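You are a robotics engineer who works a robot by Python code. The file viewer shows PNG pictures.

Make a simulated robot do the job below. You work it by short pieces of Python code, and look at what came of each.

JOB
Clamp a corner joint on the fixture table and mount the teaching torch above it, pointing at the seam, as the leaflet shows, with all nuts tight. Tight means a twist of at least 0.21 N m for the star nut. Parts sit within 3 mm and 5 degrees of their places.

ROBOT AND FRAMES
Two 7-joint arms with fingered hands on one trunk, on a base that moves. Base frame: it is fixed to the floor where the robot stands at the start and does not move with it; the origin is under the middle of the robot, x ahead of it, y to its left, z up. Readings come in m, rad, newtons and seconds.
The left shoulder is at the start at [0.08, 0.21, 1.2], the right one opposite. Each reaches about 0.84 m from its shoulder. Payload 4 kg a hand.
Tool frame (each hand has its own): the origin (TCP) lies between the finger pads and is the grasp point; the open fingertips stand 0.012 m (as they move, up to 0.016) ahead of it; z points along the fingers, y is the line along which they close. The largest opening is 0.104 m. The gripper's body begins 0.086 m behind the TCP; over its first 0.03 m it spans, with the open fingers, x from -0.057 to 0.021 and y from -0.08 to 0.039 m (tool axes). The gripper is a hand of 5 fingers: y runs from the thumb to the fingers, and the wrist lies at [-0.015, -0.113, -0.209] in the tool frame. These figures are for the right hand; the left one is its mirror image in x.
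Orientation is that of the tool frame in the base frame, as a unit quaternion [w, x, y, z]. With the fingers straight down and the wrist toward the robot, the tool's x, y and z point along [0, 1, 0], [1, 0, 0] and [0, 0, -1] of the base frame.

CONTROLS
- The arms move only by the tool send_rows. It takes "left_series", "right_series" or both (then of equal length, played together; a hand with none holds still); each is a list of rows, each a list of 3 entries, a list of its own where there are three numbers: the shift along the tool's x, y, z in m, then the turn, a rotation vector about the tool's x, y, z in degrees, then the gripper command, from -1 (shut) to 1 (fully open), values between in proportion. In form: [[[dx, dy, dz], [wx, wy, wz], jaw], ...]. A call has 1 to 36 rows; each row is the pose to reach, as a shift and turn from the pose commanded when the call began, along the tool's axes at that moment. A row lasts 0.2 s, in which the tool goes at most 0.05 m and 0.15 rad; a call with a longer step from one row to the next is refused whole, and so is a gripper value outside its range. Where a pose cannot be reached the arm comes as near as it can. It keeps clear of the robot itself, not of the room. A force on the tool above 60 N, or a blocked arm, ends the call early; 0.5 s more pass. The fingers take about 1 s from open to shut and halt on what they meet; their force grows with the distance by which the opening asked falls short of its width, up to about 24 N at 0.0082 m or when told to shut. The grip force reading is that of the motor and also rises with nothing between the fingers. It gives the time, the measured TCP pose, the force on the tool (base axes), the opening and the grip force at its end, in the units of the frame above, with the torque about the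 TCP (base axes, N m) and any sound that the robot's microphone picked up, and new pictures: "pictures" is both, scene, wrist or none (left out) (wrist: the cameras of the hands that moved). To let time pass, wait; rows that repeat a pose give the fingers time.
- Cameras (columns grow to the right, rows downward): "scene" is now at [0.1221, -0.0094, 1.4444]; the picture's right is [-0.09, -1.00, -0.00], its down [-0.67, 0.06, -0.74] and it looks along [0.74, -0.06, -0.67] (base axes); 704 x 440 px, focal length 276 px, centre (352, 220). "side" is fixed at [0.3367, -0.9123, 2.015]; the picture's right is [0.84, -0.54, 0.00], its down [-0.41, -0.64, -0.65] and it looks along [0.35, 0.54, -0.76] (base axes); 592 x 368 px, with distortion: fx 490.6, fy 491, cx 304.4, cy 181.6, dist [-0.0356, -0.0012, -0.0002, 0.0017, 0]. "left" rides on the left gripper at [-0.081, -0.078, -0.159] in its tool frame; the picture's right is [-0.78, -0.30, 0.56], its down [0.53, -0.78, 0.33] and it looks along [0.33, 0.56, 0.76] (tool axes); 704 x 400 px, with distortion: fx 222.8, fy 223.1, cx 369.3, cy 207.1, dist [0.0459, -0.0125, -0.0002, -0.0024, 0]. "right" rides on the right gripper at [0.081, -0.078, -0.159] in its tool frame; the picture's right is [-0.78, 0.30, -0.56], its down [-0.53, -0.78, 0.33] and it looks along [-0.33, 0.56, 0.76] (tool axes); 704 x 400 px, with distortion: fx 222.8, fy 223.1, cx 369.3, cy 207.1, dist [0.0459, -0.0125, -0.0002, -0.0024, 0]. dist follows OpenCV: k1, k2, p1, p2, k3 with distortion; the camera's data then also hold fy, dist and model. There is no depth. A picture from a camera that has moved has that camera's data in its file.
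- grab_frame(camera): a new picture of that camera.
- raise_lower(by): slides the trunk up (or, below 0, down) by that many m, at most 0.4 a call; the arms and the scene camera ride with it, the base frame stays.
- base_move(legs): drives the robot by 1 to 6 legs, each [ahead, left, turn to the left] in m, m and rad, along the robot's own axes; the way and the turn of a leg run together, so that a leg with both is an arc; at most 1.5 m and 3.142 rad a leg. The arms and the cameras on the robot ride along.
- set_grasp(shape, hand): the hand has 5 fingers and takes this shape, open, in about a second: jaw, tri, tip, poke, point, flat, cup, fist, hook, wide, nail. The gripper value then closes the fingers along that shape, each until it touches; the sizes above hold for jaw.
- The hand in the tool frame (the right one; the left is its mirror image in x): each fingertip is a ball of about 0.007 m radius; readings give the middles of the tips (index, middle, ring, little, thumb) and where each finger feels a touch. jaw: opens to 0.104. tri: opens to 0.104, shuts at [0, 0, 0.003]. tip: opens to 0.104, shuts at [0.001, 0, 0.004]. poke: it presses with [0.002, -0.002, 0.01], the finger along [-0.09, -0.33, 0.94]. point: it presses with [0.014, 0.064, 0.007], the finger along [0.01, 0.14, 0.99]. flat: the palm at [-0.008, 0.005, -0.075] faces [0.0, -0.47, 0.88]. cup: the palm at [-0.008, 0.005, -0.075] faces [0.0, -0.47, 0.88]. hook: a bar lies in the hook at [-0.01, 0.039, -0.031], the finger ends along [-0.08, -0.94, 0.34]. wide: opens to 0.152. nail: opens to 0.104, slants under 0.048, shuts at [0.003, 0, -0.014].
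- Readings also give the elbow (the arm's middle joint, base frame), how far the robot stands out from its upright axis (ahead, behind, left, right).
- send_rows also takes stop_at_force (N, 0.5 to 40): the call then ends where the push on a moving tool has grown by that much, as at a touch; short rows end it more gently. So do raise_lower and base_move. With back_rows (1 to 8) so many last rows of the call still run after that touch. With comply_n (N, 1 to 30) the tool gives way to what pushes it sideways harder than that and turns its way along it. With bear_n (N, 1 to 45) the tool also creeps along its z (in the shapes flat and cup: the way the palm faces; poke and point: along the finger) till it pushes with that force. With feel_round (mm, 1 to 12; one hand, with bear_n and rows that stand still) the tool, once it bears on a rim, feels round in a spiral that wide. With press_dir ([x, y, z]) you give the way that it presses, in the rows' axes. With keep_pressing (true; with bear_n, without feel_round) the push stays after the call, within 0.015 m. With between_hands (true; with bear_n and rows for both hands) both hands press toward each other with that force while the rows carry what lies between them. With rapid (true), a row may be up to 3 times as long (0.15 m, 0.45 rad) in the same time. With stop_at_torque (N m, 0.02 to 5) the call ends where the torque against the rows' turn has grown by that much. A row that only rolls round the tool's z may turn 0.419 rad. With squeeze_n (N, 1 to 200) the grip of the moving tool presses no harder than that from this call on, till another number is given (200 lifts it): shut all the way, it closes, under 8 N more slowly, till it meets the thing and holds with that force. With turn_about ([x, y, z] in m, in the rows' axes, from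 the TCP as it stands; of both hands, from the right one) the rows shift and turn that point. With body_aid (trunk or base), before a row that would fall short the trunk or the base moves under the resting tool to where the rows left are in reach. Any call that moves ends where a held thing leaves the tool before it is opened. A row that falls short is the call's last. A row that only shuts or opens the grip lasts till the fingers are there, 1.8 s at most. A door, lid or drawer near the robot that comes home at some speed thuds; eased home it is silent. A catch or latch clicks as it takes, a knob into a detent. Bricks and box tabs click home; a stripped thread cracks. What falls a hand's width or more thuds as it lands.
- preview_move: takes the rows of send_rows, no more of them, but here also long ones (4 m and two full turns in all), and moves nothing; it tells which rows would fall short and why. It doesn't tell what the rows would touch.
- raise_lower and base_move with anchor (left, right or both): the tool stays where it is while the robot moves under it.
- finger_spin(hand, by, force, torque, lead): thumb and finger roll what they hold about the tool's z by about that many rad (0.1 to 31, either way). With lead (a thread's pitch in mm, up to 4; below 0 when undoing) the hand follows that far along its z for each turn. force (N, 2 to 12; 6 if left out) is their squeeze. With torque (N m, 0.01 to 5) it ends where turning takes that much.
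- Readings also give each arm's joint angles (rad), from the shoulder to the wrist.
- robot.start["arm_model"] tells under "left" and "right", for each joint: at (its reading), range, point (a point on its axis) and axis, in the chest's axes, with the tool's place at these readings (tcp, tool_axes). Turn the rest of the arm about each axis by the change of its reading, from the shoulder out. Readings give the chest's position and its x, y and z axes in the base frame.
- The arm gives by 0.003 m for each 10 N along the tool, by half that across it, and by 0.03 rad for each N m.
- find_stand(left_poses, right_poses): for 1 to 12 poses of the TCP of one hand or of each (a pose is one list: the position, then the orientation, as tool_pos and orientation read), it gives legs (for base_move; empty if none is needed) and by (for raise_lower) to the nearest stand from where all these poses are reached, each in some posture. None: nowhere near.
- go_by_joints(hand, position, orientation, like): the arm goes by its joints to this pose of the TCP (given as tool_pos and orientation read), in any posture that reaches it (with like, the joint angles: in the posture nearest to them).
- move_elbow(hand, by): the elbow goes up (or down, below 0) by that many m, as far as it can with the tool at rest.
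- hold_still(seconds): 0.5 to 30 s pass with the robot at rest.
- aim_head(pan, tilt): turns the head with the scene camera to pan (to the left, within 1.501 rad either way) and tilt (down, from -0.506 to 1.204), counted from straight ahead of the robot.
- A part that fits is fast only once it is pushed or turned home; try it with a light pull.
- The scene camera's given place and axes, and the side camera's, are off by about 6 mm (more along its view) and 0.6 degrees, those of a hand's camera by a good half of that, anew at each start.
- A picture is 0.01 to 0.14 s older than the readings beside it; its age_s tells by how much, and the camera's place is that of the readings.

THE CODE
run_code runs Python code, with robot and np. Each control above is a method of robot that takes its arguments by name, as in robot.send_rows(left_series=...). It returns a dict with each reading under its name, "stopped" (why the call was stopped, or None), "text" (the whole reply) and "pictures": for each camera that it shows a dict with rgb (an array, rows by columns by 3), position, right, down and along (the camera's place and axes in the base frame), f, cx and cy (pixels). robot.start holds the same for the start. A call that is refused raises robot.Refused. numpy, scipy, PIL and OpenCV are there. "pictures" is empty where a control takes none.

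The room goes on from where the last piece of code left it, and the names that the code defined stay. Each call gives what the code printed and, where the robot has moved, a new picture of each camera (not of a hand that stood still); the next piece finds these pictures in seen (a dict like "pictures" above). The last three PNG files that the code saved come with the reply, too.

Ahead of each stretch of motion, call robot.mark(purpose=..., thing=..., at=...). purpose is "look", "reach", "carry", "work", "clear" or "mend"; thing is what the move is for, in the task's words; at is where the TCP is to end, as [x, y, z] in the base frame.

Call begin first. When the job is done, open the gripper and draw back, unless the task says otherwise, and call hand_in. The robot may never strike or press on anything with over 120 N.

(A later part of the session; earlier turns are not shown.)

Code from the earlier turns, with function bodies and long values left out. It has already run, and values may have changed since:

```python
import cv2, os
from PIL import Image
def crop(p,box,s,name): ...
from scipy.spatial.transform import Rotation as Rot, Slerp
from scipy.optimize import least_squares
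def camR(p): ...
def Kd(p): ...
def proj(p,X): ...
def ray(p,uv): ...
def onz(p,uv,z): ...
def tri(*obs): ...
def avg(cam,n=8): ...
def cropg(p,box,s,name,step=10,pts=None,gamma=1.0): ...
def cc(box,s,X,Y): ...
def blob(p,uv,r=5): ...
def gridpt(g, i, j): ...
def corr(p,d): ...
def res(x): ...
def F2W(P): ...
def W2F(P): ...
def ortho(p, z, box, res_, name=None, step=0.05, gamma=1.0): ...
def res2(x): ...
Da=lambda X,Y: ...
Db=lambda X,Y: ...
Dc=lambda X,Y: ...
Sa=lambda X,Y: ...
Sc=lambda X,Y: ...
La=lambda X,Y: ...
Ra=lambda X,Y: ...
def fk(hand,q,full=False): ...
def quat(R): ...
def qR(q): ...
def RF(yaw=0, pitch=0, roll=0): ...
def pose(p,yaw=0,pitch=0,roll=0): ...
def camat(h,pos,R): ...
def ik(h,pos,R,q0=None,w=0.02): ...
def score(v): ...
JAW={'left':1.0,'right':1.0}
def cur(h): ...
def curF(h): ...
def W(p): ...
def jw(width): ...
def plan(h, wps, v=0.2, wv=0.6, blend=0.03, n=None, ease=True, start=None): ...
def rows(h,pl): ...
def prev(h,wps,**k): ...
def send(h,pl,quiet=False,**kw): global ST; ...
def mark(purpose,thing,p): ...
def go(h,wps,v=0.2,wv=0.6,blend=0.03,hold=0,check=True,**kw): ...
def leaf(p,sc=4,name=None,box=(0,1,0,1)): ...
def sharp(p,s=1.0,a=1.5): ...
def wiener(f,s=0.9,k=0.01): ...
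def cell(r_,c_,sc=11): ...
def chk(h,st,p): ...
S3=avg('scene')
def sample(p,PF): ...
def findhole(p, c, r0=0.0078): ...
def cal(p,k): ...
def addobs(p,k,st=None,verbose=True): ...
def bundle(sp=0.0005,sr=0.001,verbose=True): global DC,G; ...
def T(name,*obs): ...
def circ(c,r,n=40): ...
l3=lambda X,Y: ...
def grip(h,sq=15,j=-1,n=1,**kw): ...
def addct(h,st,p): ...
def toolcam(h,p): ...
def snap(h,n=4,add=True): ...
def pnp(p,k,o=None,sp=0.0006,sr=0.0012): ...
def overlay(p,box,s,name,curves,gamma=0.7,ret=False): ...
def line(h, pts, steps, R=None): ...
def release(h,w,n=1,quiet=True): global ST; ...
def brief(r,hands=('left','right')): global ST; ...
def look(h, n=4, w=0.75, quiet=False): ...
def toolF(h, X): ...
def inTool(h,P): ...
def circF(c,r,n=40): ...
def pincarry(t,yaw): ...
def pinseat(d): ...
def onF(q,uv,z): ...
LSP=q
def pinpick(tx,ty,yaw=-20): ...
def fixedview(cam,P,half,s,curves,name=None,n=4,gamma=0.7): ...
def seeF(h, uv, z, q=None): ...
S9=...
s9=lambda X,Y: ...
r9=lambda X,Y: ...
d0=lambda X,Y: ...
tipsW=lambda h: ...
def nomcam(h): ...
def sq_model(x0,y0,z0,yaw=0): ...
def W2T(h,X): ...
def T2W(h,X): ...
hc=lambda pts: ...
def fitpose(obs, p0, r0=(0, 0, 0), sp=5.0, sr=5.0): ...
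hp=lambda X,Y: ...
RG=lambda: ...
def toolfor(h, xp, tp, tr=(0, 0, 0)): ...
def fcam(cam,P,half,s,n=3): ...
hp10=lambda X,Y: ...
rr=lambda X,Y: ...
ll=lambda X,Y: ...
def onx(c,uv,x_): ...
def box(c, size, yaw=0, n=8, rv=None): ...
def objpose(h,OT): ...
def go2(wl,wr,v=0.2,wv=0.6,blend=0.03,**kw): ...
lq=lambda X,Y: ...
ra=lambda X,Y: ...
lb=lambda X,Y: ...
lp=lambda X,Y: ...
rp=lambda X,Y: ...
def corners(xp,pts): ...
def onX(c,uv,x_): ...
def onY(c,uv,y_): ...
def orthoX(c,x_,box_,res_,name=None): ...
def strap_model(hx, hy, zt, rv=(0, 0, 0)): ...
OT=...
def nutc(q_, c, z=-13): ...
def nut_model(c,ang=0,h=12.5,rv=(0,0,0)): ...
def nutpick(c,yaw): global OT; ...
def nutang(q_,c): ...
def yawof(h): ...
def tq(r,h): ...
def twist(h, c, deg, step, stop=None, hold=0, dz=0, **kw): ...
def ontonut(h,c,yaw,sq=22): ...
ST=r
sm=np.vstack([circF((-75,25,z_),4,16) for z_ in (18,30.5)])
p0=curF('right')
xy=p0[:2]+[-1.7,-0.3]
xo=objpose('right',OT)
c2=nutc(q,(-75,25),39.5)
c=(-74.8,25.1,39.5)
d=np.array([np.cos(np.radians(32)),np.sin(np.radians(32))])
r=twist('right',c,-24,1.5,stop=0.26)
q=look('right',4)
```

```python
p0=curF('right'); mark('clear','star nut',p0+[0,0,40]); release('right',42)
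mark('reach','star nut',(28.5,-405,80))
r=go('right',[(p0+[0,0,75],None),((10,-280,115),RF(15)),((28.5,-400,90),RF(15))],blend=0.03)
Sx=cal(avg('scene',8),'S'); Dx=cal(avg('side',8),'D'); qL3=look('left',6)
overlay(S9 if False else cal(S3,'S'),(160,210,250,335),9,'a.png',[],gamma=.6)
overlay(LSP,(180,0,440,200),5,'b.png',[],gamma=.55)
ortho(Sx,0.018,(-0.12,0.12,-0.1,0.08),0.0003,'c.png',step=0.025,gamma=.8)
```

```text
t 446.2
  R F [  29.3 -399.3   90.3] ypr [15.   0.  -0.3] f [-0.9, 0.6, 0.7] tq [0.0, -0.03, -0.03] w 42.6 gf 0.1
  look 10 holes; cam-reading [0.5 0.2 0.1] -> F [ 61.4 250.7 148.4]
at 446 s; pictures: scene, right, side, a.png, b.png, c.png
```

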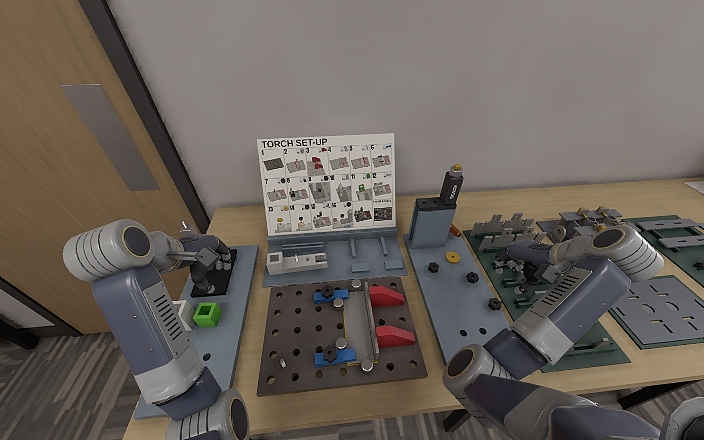

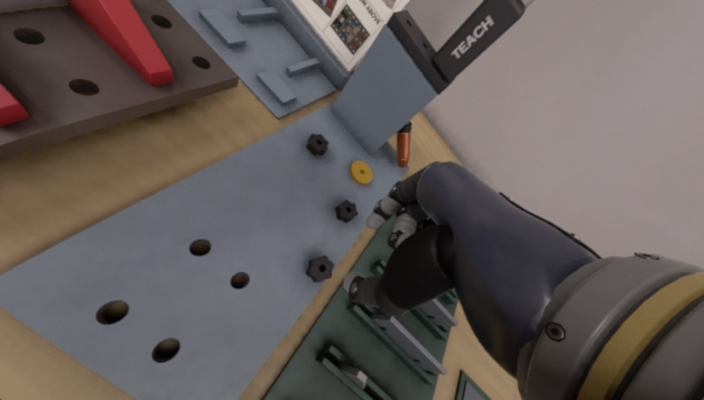

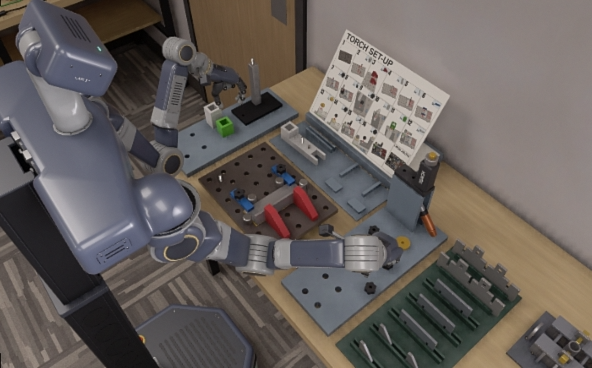

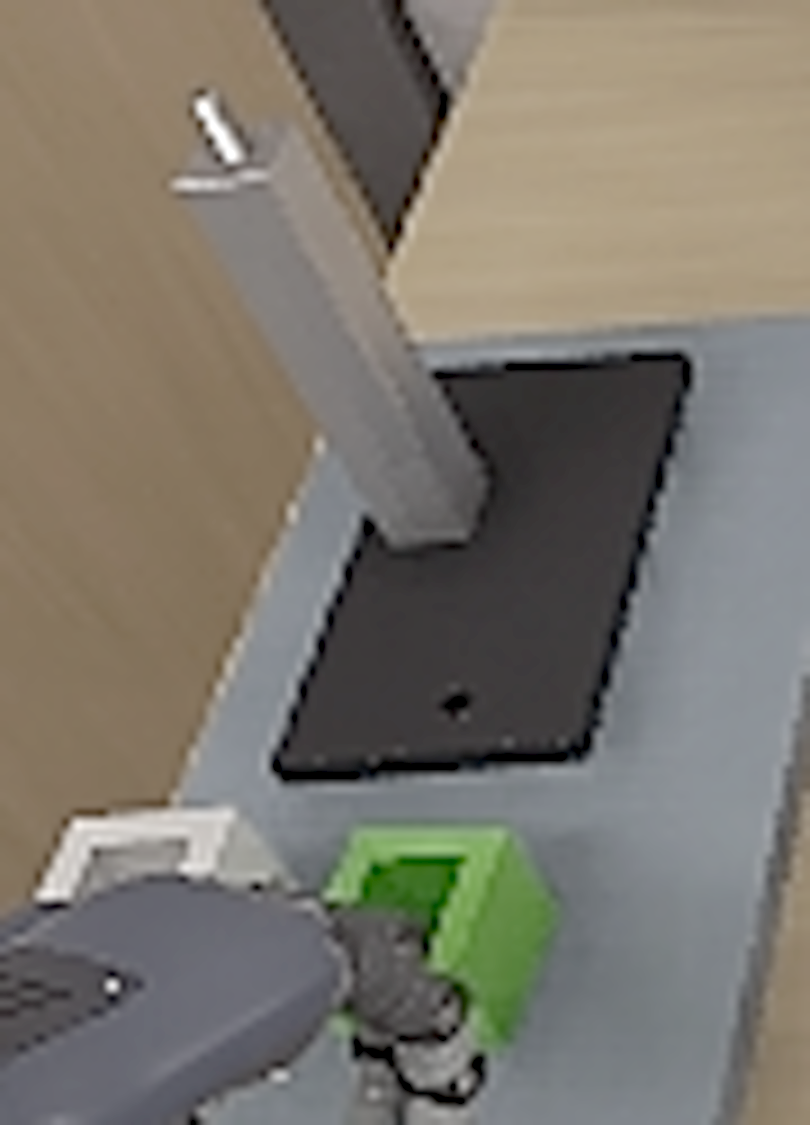

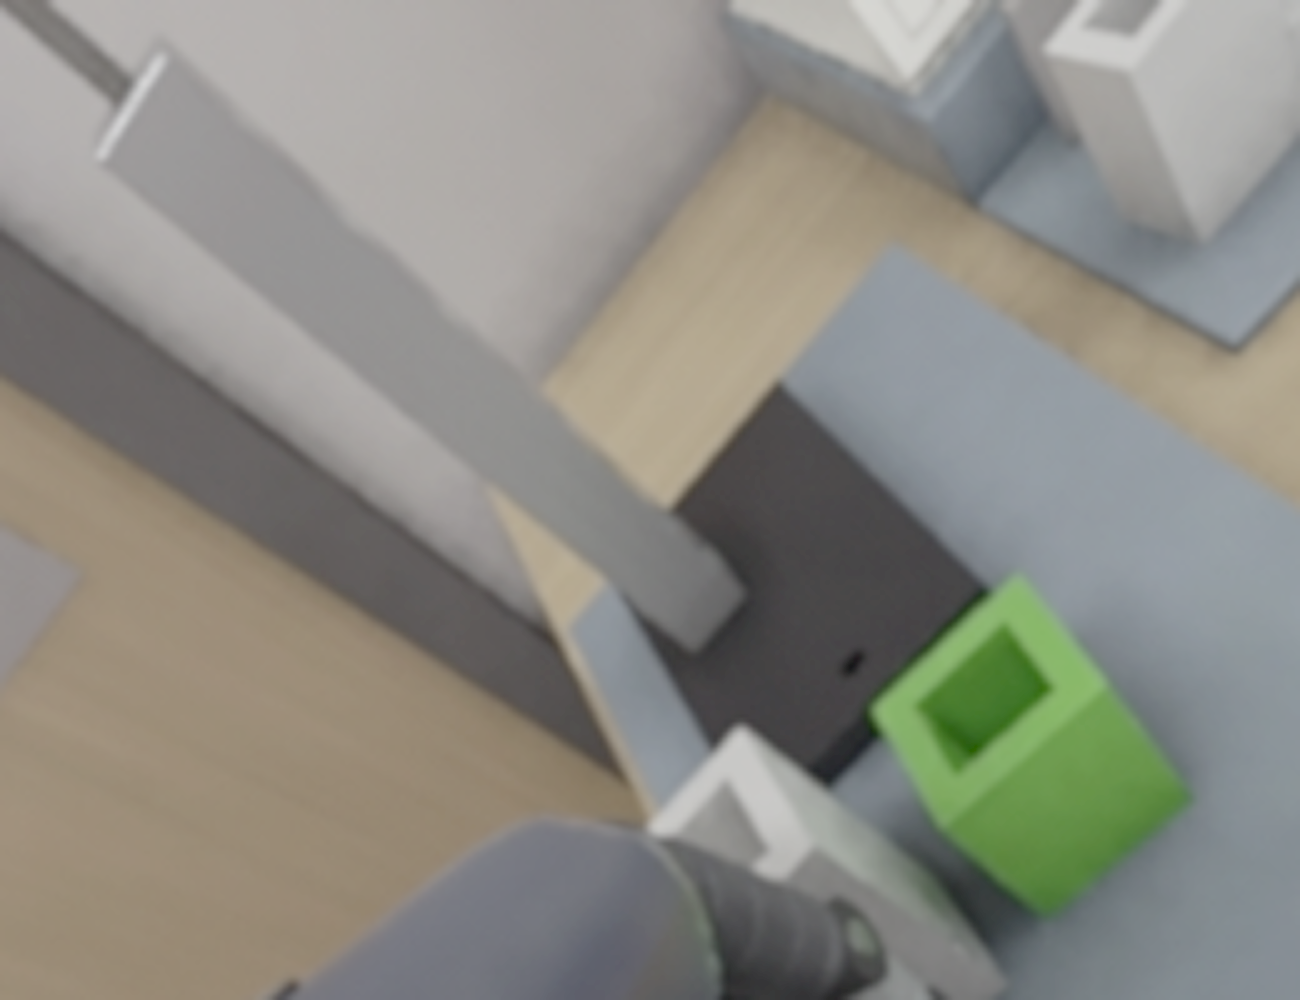

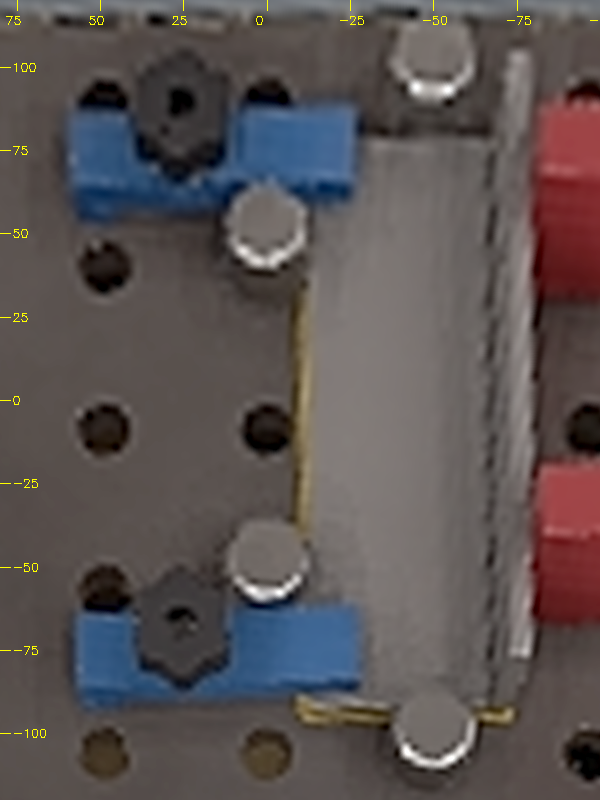

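```python
print('elbows',W2F(ST['right_elbow'])*1000,W2F(ST['left_elbow'])*1000)
S3c=cal(S3,'S'); s3=lambda X,Y:(S3c,cc((160,210),9,X,Y)); ls=lambda X,Y:(LSP,cc((180,0),5,X,Y))
T('hole',Da(745,523),s3(456,703),ls(853,662),La(153,855))
T('foot nr',Da(768,598),s3(590,742),La(210,835))
T('foot nl',Da(650,484),s3(273,765))
T('foot fr',Da(1060,433),s3(692,353),ls(780,382))
T('col base nr',Da(850,445),s3(470,542),ls(745,595))
T('col base nl',Da(813,408),s3(390,550),ls(692,652))
T('col top nr',Da(828,140),s3(266,174),ls(162,54))
T('col top nl',Da(790,113),s3(174,184),ls(99,157))
T('col top fr',Da(863,120),s3(288,122))
T('stud top',Da(817,68),s3(203,93))
T('green top fl',Da(530,566) if False else Da(607,531),s3(356,827),ls(870,710))
T('green top fr',Da(661,574),s3(508,826),ls(1019,574))
T('green top nr',Da(585,608),ls(1110,686))
T('green top nl',Da(527,566),ls(945,826))
T('green bot nr',Da(592,700),ls(1194,797),s3(505,1052))
T('white top fr',Da(570,459),s3(231,807),ls(742,724))
T('white top fl',Da(511,413),s3(76,817),ls(648,828))
T('white top nr',Da(488,497),ls(815,851))
T('white top nl',Da(430,459),La(66,966))
T('white bot nr',Da(503,628),ls(1005,985))
```

```text
elbows [-183.2984 -218.8334  124.7881] [-204.0518  203.966   113.0881]
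hole [155.2 344.8 -24.5]  res [ 0.1 -0.   0.1  0.1 -0.5 -0.2  0.1  0.1]
foot nr [136.  299.9 -23.3]  res [ 0.1 -0.3  0.3  0.2 -0.   0.2]
foot nl [138.8 393.7 -25.6]  res [ 0.1 -0.2  0.1  0.3]
foot fr [295.8 305.1 -26.3]  res [ 0.1  0.4 -0.4 -0.  -0.2 -0.4]
col base nr [219.5 358.1 -25.3]  res [-0.1  0.1 -0.  -0.2  0.1  0.1]
col base nl [217.4 382.6 -22.4]  res [-0.1  0.8 -0.4 -0.5 -0.6 -0.3]
col top nr [222.1 358.3 137.6]  res [-0.3 -0.4  0.6 -0.   0.7  0.7]
col top nl [220.3 382.2 137.7]  res [-0.3 -0.3  0.7 -0.   0.1  0.6]
col top fr [241.7 359.2 137.7]  res [ 0.  -0.4  0.3  0.4]
stud top [227.  367.5 164.2]  res [ 0.  -0.1  0.1  0.1]
green top fl [ 89.9 343.7  10. ]  res [ 0.4 -0.2 -0.4  0.8 -0.1 -0.6]
green top fr [ 87.9 302.8  10.6]  res [ 0.   1.1 -0.6  0.  -2.2 -1.6]
green top nr [ 51.2 307.    8.3]  res [-0.5  1.5 -4.8 -2.5]
green top nl [ 50.5 347.1   8.3]  res [-0.1  0.4 -1.3 -0.5]
green bot nr [ 47.7 306.2 -36.2]  res [-0.4  0.4 -1.  -0.2  0.4 -0.5]
white top fr [ 86.6 364.6  33.9]  res [-0.1  0.5  0.3 -0.3 -1.8 -0.1]
white top fl [ 79.4 395.   41.8]  res [ 0.1  0.7  1.8  0.7 -6.5  0.3]
white top nr [ 48.1 367.   31.4]  res [-0.1  0.9 -3.2 -1. ]
white top nl [ 31.1 360.4  88. ]  res [ 1.2 -4.4  5.9  3.2]
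white bot nr [ 42.9 364.3 -33.8]  res [-0.1  0.2 -0.6 -0.3]
at 446 s; pictures: none, as the robot has not moved
```

```python
def col_model(c,rv=(0,0,0)):
    # origin: column axis at the foot's top face
    P=[W2F(box((0,0,0),(24,24,162.5),n=5))*1000, W2F(box((-13.5,-22.5,-10),(158,91,10),n=14))*1000, circ((-75,-25,0),4.5,12), circ((0,0,187.5),4,12)]
    P.append(np.array([(a,b,z_) for a in(-12,12) for b in (-12,12) for z_ in np.linspace(0,162.5,16)]))
    return W(np.vstack(P)@Rot.from_rotvec(rv,degrees=True).as_matrix().T+c)
mark('reach','column',(230.5,370,120))
r=go('left',[((150,320,205),RF(0),jw(46)),((230.5,370,205),RF(0)),((230.5,370,150),RF(0))],blend=0.025)
q=look('left',6); qC=q
m=col_model((230.3,369.8,-24.5))
overlay(q,(300,160,560,380),5,'a.png',[m,tipsW('left')[[0,1,4]]],gamma=.5)
a=fixedview('scene',(220,360,60),(42,50),7,[m]); b=fixedview('side',(220,360,60),(42,50),7,[m]); Image.fromarray(np.hstack([a,b])).save('b.png')
```

```text
t 448.5
  L F [229.8 368.3 149.3] ypr [-0.  -0.2  0.1] f [-0.4, -0.9, -0.2] tq [-0.02, 0.04, -0.01] w 45.2 gf 0.1
  look 0 holes; cam-reading [-0.5  1.   0.5] -> F [229.6 368.8 149.5]
at 448 s; pictures: scene, left, side, a.png, b.png
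```

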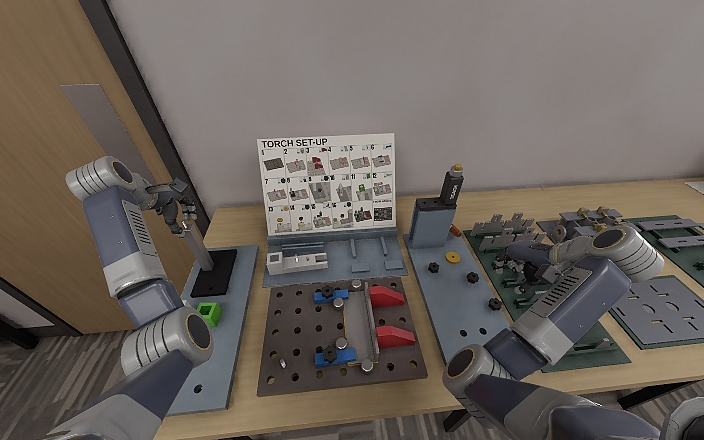

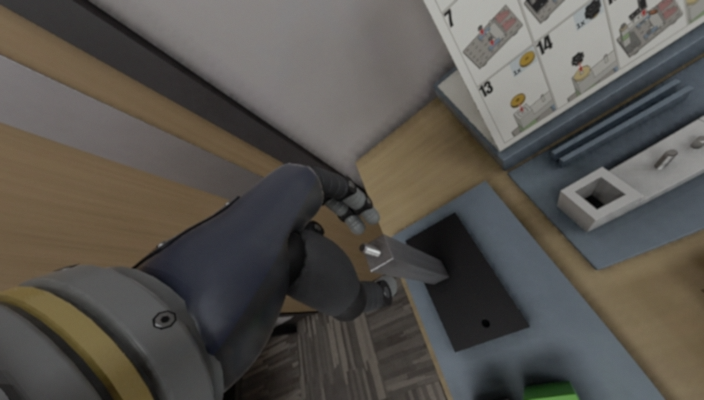

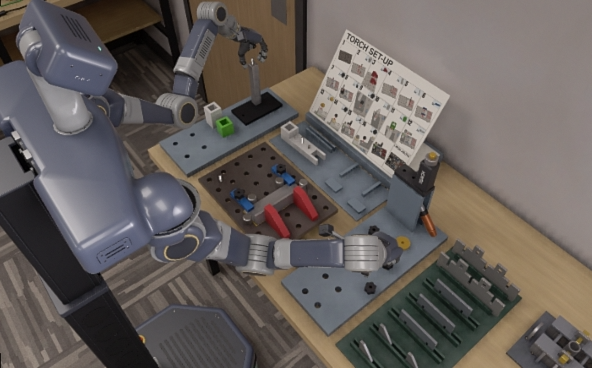

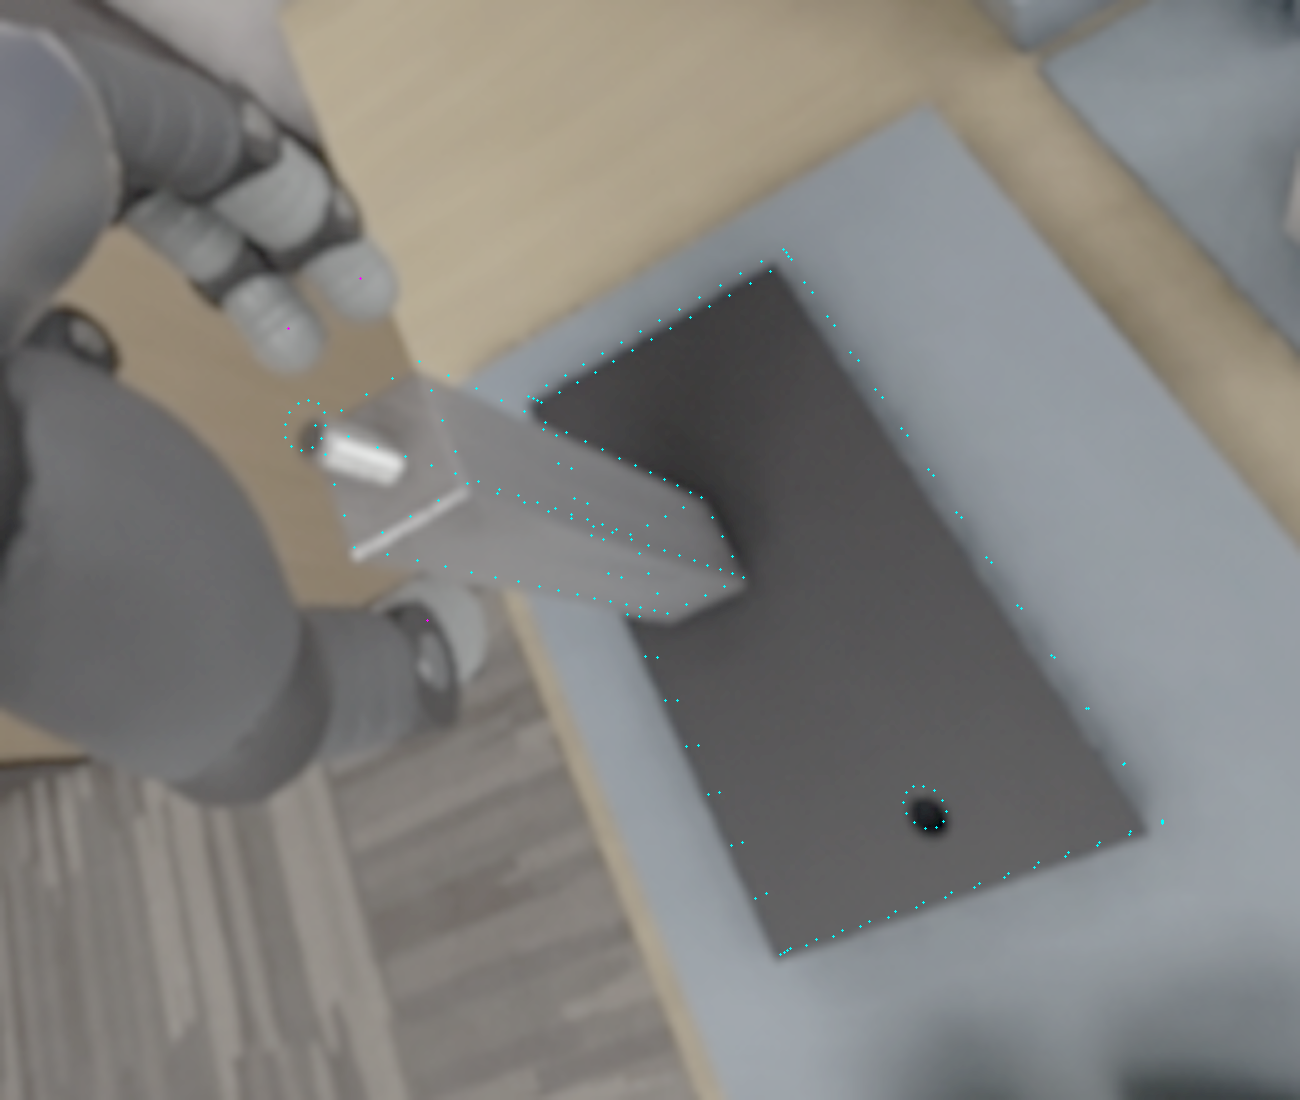

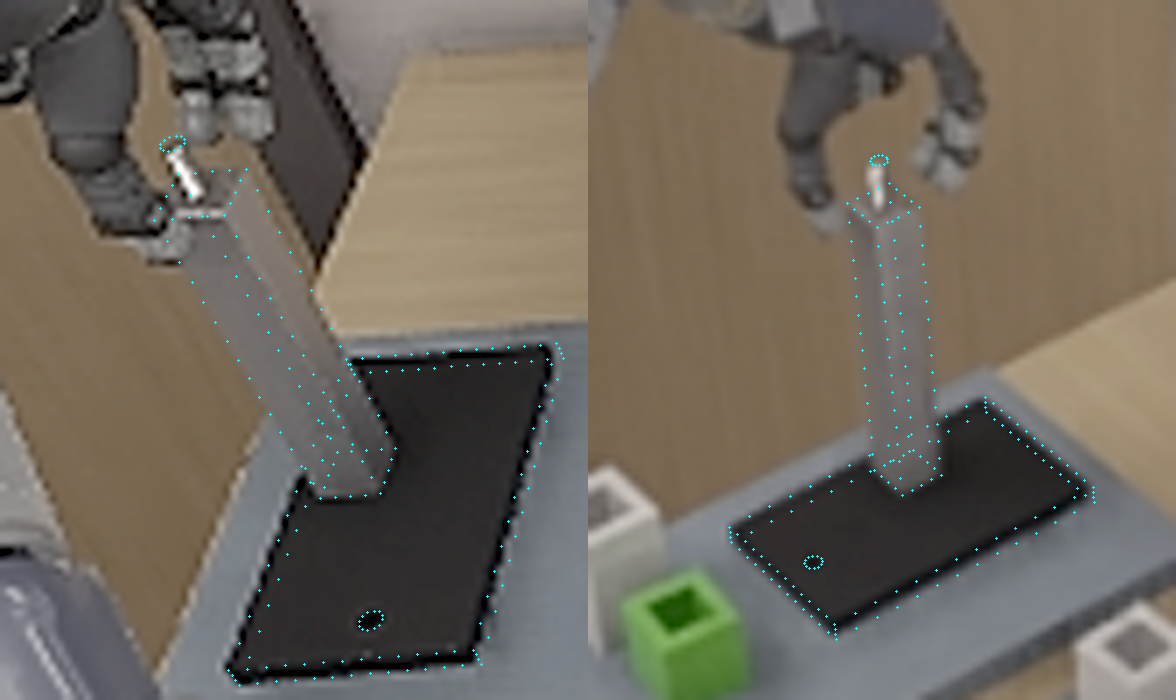

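```python
cp=lambda X,Y:cc((300,160),5,X,Y)
PF=onF(q,[cp(775,262),cp(527,408),cp(778,962),cp(1149,830),cp(928,817),cp(746,585),cp(668,626),cp(706,497)],-24.5)
ax=PF[4]+[75,25,0]; print(ax); print(PF-ax); FOOT=np.round(PF-ax,1)
print(onF(q,[cp(468,492),cp(354,558),cp(417,373)],138)-ax)
cs=seeF('left',[cp(928,817)],-24.5)[0]+[75,25,0]; print(cs, seeF('left',[cp(468,492),cp(354,558),cp(417,373)],138))
```

```text
[228.2412 370.2731 -24.5   ]
[[ 65.3775 -64.5417   0.    ]
 [ 64.413   24.7061   0.    ]
 [-91.5593  23.9178   0.    ]
 [-90.6973 -65.4355   0.    ]
 [-75.     -25.       0.    ]
 [-11.9357 -12.0979   0.    ]
 [-12.8873  12.9442   0.    ]
 [ 13.762  -13.62     0.    ]]
[[-11.1719 -11.9414 162.5   ]
 [-11.4642  12.3315 162.5   ]
 [ 12.4076 -11.1911 162.5   ]]
[228.3827 369.7719 -24.5   ] [[217.1781 357.7139 138.    ]
 [216.9028 381.9514 138.    ]
 [240.7187 358.4443 138.    ]]
at 448 s; pictures: none, as the robot has not moved
```

```python
def col_model(c,rv=(0,0,0)):
    P=[W2F(box((0,0,0),(24,24,162.5),n=5))*1000, W2F(box((-13,-20.3,-10),(156,89.4,10),n=14))*1000, circ((-75,-25,0),4.5,12), circ((0,0,186),4,12)]
    P.append(np.array([(a,b,z_) for a in(-12,12) for b in (-12,12) for z_ in np.linspace(0,162.5,16)]))
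    return W(np.vstack(P)@Rot.from_rotvec(rv,degrees=True).as_matrix().T+c)
r=send('left',line('left',[(229.3,370,135),(229.3,370,119)],[7,6],R=RF(0)),stop_at_force=4)
if not r['stopped']:
    r=grip('left',30,n=2); q=look('left',3)
    OT=(W2T('left',W((228.8,370,-24.5))),cur('left')[1].T@RG())
    p0=curF('left'); mark('carry','column',(0,150,153.5))
    r=send('left',line('left',[p0+[0,0,8]],[1.6])+[(W(p0+[0,0,8]),cur('left')[1],-1)]*2)
    q=look('left',4); xo=objpose('left',OT); print(xo)
    overlay(q,(300,160,560,380),4,'a.png',[col_model(xo[:3],xo[3:]),tipsW('left')[[0,1,4]]],gamma=.5)
```

```text
t 450.7
  L F [228.8 371.2 119.8] ypr [-0.   0.3 -0. ] f [0.6, -0.1, -0.5] tq [0.01, -0.02, -0.01] w 45.2 gf 0.1
t 452.8
  L F [229.9 370.1 119.8] ypr [-0.   0.3 -0. ] f [0.4, -1.7, 0.8] tq [0.01, -0.01, 0.0] w 17.4 gf 24.9
  > left_touch: [[-0.0086, 0.0121, 0.004], [0.0082, 0.0126, 0.0037], -, -, [-0.0006, -0.012, 0.003]]
  tips [[-8.5, 15.3, 3.5], [9.4, 16.5, 3.3], [0.2, -17.5, 2.5]]
  look 0 holes; cam-reading [1.4 0.  0.1] -> F [230.6 370.  119.8]
t 454.4
  L F [231.3 370.7 126.4] ypr [-0.   0.3 -0. ] f [-0.7, -1.2, -7.4] tq [0.0, -0.03, 0.0] w 17.2 gf 24.3
  > left_touch: [[-0.008, 0.0119, 0.0039], [0.0098, 0.0123, 0.0044], -, -, [0.0003, -0.013, 0.0036]]
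  look 0 holes; cam-reading [-0.2  0.6 -1.9] -> F [231.2 371.  125.4]
[229.32   371.0698 -18.9202   0.0261   0.0374  -0.0391]
at 454 s; pictures: scene, left, side, a.png
```

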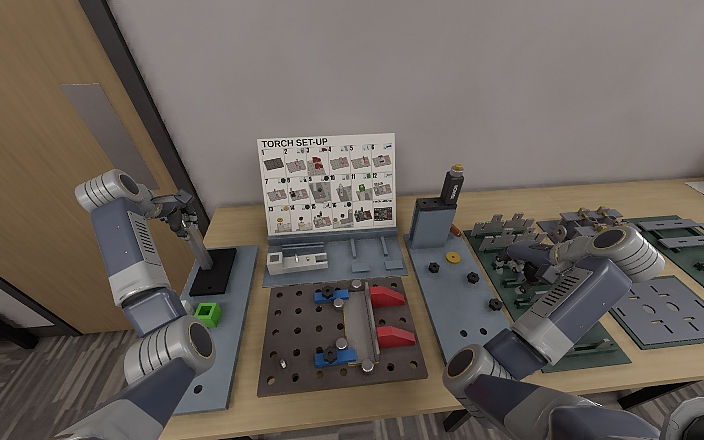

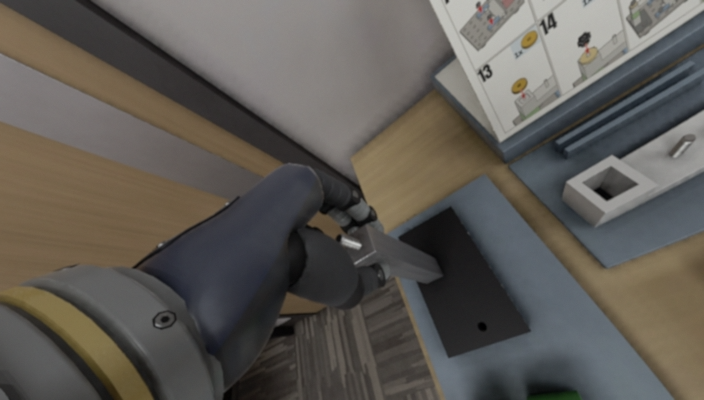

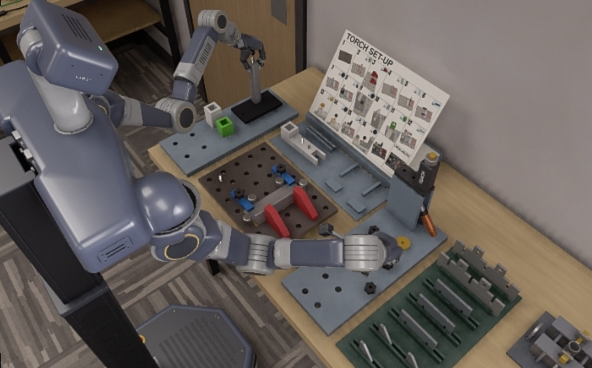

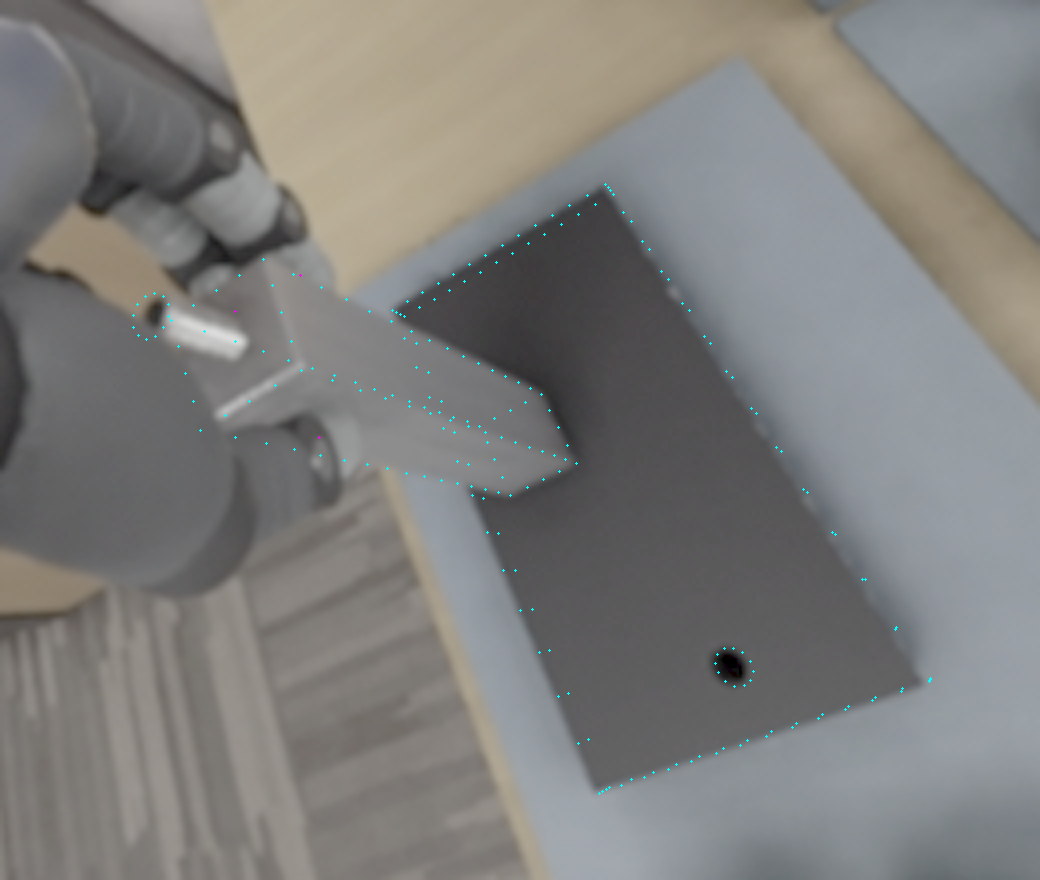

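```python
p0=curF('left')
r=go('left',[(p0+[0,0,28],None)],v=0.04)
r=go('left',[(p0+[0,0,95],None),((1.5,150,225),None),((1.5,150,190),None)],v=0.11,blend=0.025,hold=2)
q=look('left',6); xo=objpose('left',OT); print(xo)
m=col_model(xo[:3],xo[3:]); sm=np.vstack([circF((-75,125,z_),4,16) for z_ in (0,24.5)])
overlay(q,(330,180,560,380),5,'a.png',[m,sm],gamma=.5)
a=fixedview('scene',(-10,130,40),(45,50),7,[m,sm],gamma=.55); b=fixedview('side',(-10,130,60),(45,50),7,[m,sm],gamma=.55); Image.fromarray(np.hstack([a,b])).save('b.png')
```

```text
t 455.7
  L F [231.2 371.7 154.2] ypr [0.1 0.2 0.1] f [0.7, -0.4, -8.3] tq [0.08, 0.01, 0.05] w 16.8 gf 23.6
  > left_touch: [[-0.0082, 0.012, 0.0041], [0.0086, 0.0122, 0.0044], -, -, [-0.0006, -0.0129, 0.0028]]
t 461.4
  L F [ -0.7 148.4 192.7] ypr [-0.3  0.2  0.2] f [0.3, 0.0, -8.4] tq [0.03, -0.07, -0.01] w 16.1 gf 24.3
  > left_touch: [[-0.0092, 0.0105, 0.0042], [0.007, 0.0116, 0.0024], -, -, [0.0003, -0.0142, 0.0029]]
  look 6 holes; cam-reading [ 0.3  1.4 -0. ] -> F [ -0.4 149.4 192.7]
[ -2.5849 149.5147  48.3169   0.0306   0.1762  -0.2487]
at 461 s; pictures: scene, left, side, a.png, b.png
```

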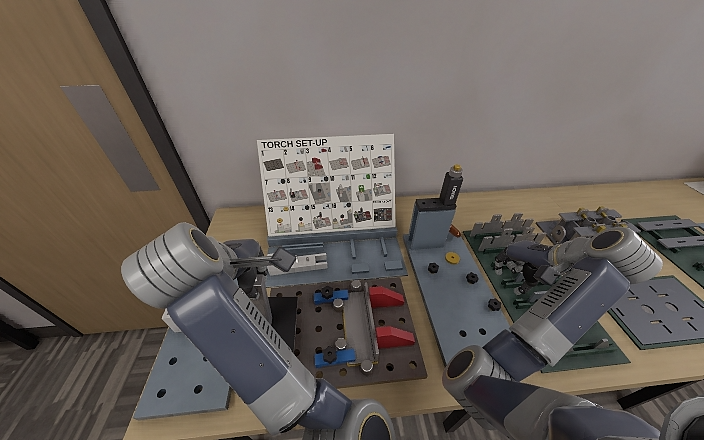

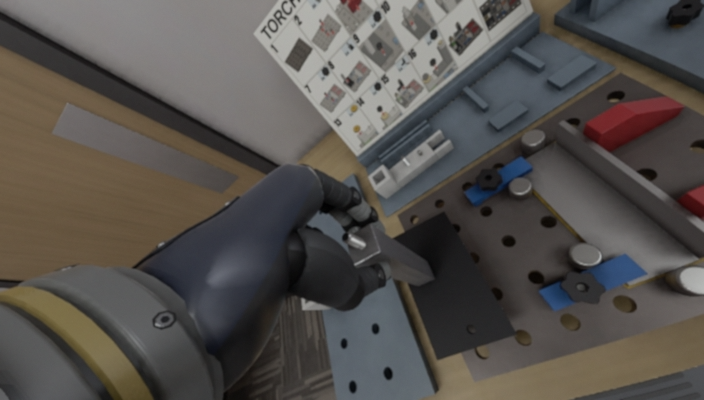

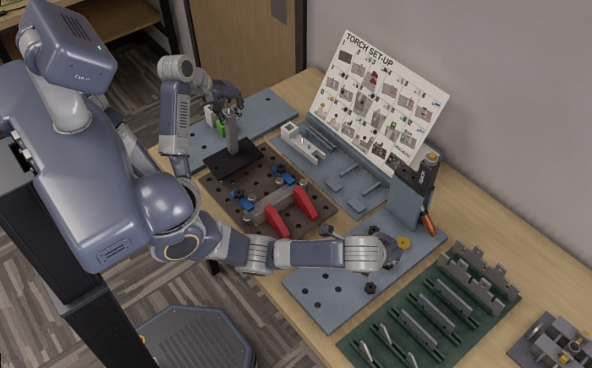

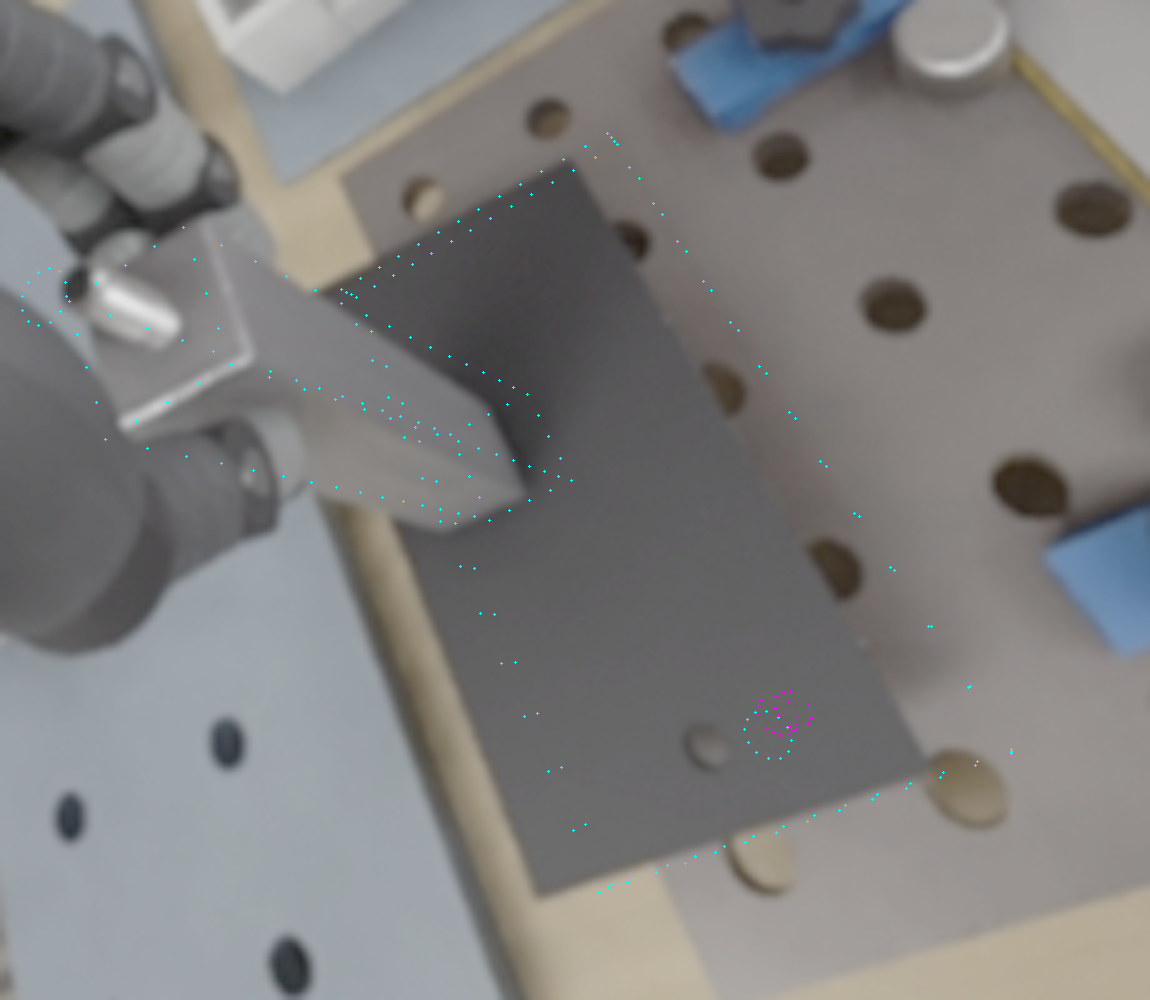

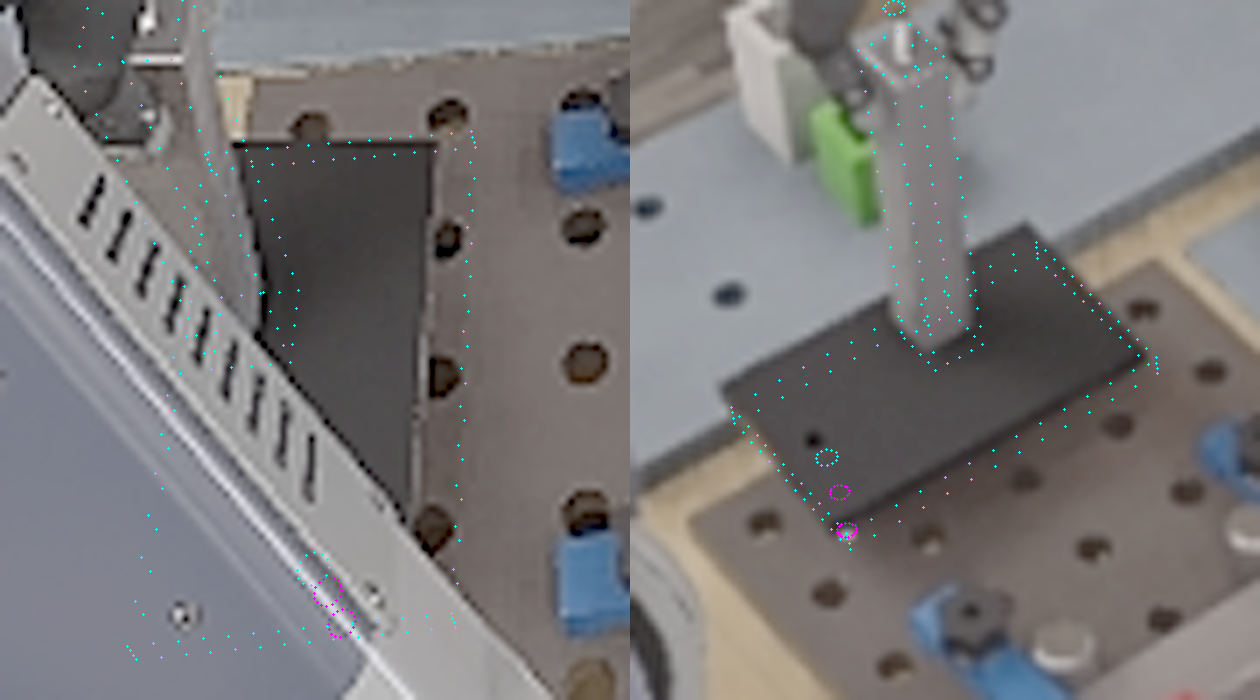

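```python
Dx,dp=fcam('side',(-10,130,60),(45,50),7,6); Sx,sp_=fcam('scene',(-10,130,40),(45,50),7,6)
lp=lambda X,Y:cc((330,180),5,X,Y)
FR,FL,NL,NR,HO=(65,-65,0),(65,24.3,0),(-91,24.3,0),(-91,-65,0),(-75,-25,0)
ob_=[(q,FR,lp(572,158),.4),(q,NL,lp(539,900),.4),(q,NR,lp(931,768),.4),(q,HO,lp(708,746),.4),(q,(-12,-12,162.5),lp(252,357),.7),(q,(-12,12,162.5),lp(121,428),.7),(q,(12,-12,162.5),lp(205,222),.7),(q,(-12,-12,0),lp(528,497),.6),
(Dx,HO,dp(814-630,440),.3),(Dx,FL,dp(1025-630,222),.4),(Dx,NL,dp(718-630,386),.4),(Dx,FR,dp(1148-630,345),.5),(Sx,FR,sp_(437,144),.4)]
xp=fitpose(ob_,xo[:3]+[0,10,0],sp=20,sr=20)
ortho(Dx,-0.0345,(0.12,0.32,0.28,0.42),0.0003,'a.png',step=0.01)
```

```text
pose [ -0.4  162.44  47.48   5.48  -0.35  -0.95] res [ 0.1  1.1 -0.1 -0.4  2.1 -0.5 -0.8  0.3  0.4  0.3 -0.7  0.   0.  -0.3 -1.  -0.4 -0.1  1.1 -0.1 -0.1  0.2 -0.5 -1.5  1.5  0.3 -0.8]
at 461 s; pictures: a.png
```

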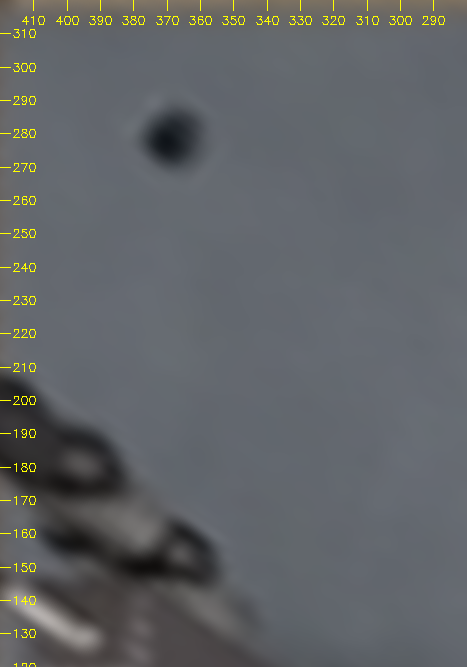

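```python
def edgefit(cams,edges,x0,iters=4,rng_=5,verbose=True,sp=6,sr=6):
    # cams: list of (cam, weight, [edge indices]); edges: list of (A,B) in model mm; fits pose to colour edges
    x=np.array(x0,float)
    for it in range(iters):
        Rm=Rot.from_rotvec(x[3:],degrees=True).as_matrix(); meas=[]
        for cam,wt,idx in cams:
            im=cam['rgb'].astype(np.float32)
            for e in idx:
                A,B=np.array(edges[e][0],float),np.array(edges[e][1],float); n=max(3,int(np.linalg.norm(B-A)/6))
                M=A+(B-A)*np.linspace(0.08,0.92,n)[:,None]; U=proj(cam,W(M@Rm.T+x[:3])); U2=proj(cam,W((M+(B-A)*0.01)@Rm.T+x[:3]))
                Tg=U2-U; Tg/=np.linalg.norm(Tg,axis=1,keepdims=True); N=np.c_[-Tg[:,1],Tg[:,0]]
                rg=rng_ if it==0 else max(2,rng_/(it+1)); s=np.arange(-rg-1,rg+1.01,0.25)
                v=sum(cv2.remap(im,(U[:,0,None]+N[:,0,None]*s+Tg[:,0,None]*o_).astype(np.float32),(U[:,1,None]+N[:,1,None]*s+Tg[:,1,None]*o_).astype(np.float32),cv2.INTER_CUBIC) for o_ in (-1,0,1))/3
                g=np.linalg.norm(v[:,6:]-v[:,:-6],axis=-1); sc=s[3:-3]
                for k in range(n):
                    j=np.argmax(g[k]*np.exp(-0.5*(sc/(1.5*rg))**2))
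                    if g[k,j]<6 or j<2 or j>len(sc)-3: continue
                    w_=np.clip(g[k,max(0,j-4):j+5]-0.6*g[k,j],0,None); d=(w_*sc[max(0,j-4):j+5]).sum()/w_.sum()
                    meas.append((cam,M[k],U[k]+N[k]*d,N[k],wt))
        grp={}
        for c_,M,U,N,wt in meas: grp.setdefault(id(c_),[c_,[],[],[],wt]); g_=grp[id(c_)]; g_[1].append(M); g_[2].append(U); g_[3].append(N)
        def f(y):
            Ry=Rot.from_rotvec(y[3:],degrees=True).as_matrix()
            return np.concatenate([((proj(c_,W(np.array(M)@Ry.T+y[:3]))-np.array(U))*np.array(N)).sum(1)*wt/0.3 for c_,M,U,N,wt in grp.values()]+[(y[:3]-x0[:3])/sp,(y[3:]-x0[3:])/sr])
        s_=least_squares(f,x,loss='cauchy'); x=s_.x
    if verbose: print('edgefit',np.round(x,2),'n',len(meas),'inl',(abs(s_.fun)<2).mean().round(2))
    return x
FE=[(FR,FL),(NL,NR),(NR,FR),((-91,24.3,0),(-20,24.3,0)),((-12,-12,162.5),(-12,12,162.5)),((12,-12,10),(12,-12,120)),((-12,12,10),(-12,12,100)),((-91,-65,-10),(65,-65,-10)),((65,24.3,0),(25,24.3,0))]
x1=edgefit([(q,1,[0,1,2,3,5,6]),(Dx,1,[0,1,3,7,8])],FE,xp)
p0=curF('left'); R_=RG()@Rot.from_euler('x',-15,degrees=True).as_matrix()@RG().T@cur('left')[1]
r=go('left',[(p0+[0,-2,0],R_)],wv=0.2,hold=4)
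q=look('left',6); Dx,dp=fcam('side',(-10,130,60),(45,50),7,6)
g0_=np.r_[x1[:3]+[0,-10,0],2.4,x1[4:]]
m=col_model(g0_[:3],g0_[3:])
overlay(q,(330,180,560,400),4,'a.png',[m,sm],gamma=.5)
b=fixedview('side',(-10,130,60),(45,50),7,[m,sm],'b.png',gamma=.55)
```

```text
edgefit [ -0.79 161.43  49.82   6.34  -1.65  -1.58] n 154 inl 0.81
t 464.1
  L F [  0.1 146.7 191.2] ypr [ -0.    0.2 -14.7] f [0.8, 0.1, -7.6] tq [0.15, -0.07, 0.01] w 15.8 gf 24.2
  > left_touch: [[-0.0088, 0.0104, 0.0035], [0.008, 0.0118, 0.0038], -, -, [0.0006, -0.0137, 0.003]]
  look 6 holes; cam-reading [-0.3  0.6  0.4] -> F [ -0.1 147.2 191.5]
at 464 s; pictures: scene, left, side, a.png, b.png
```

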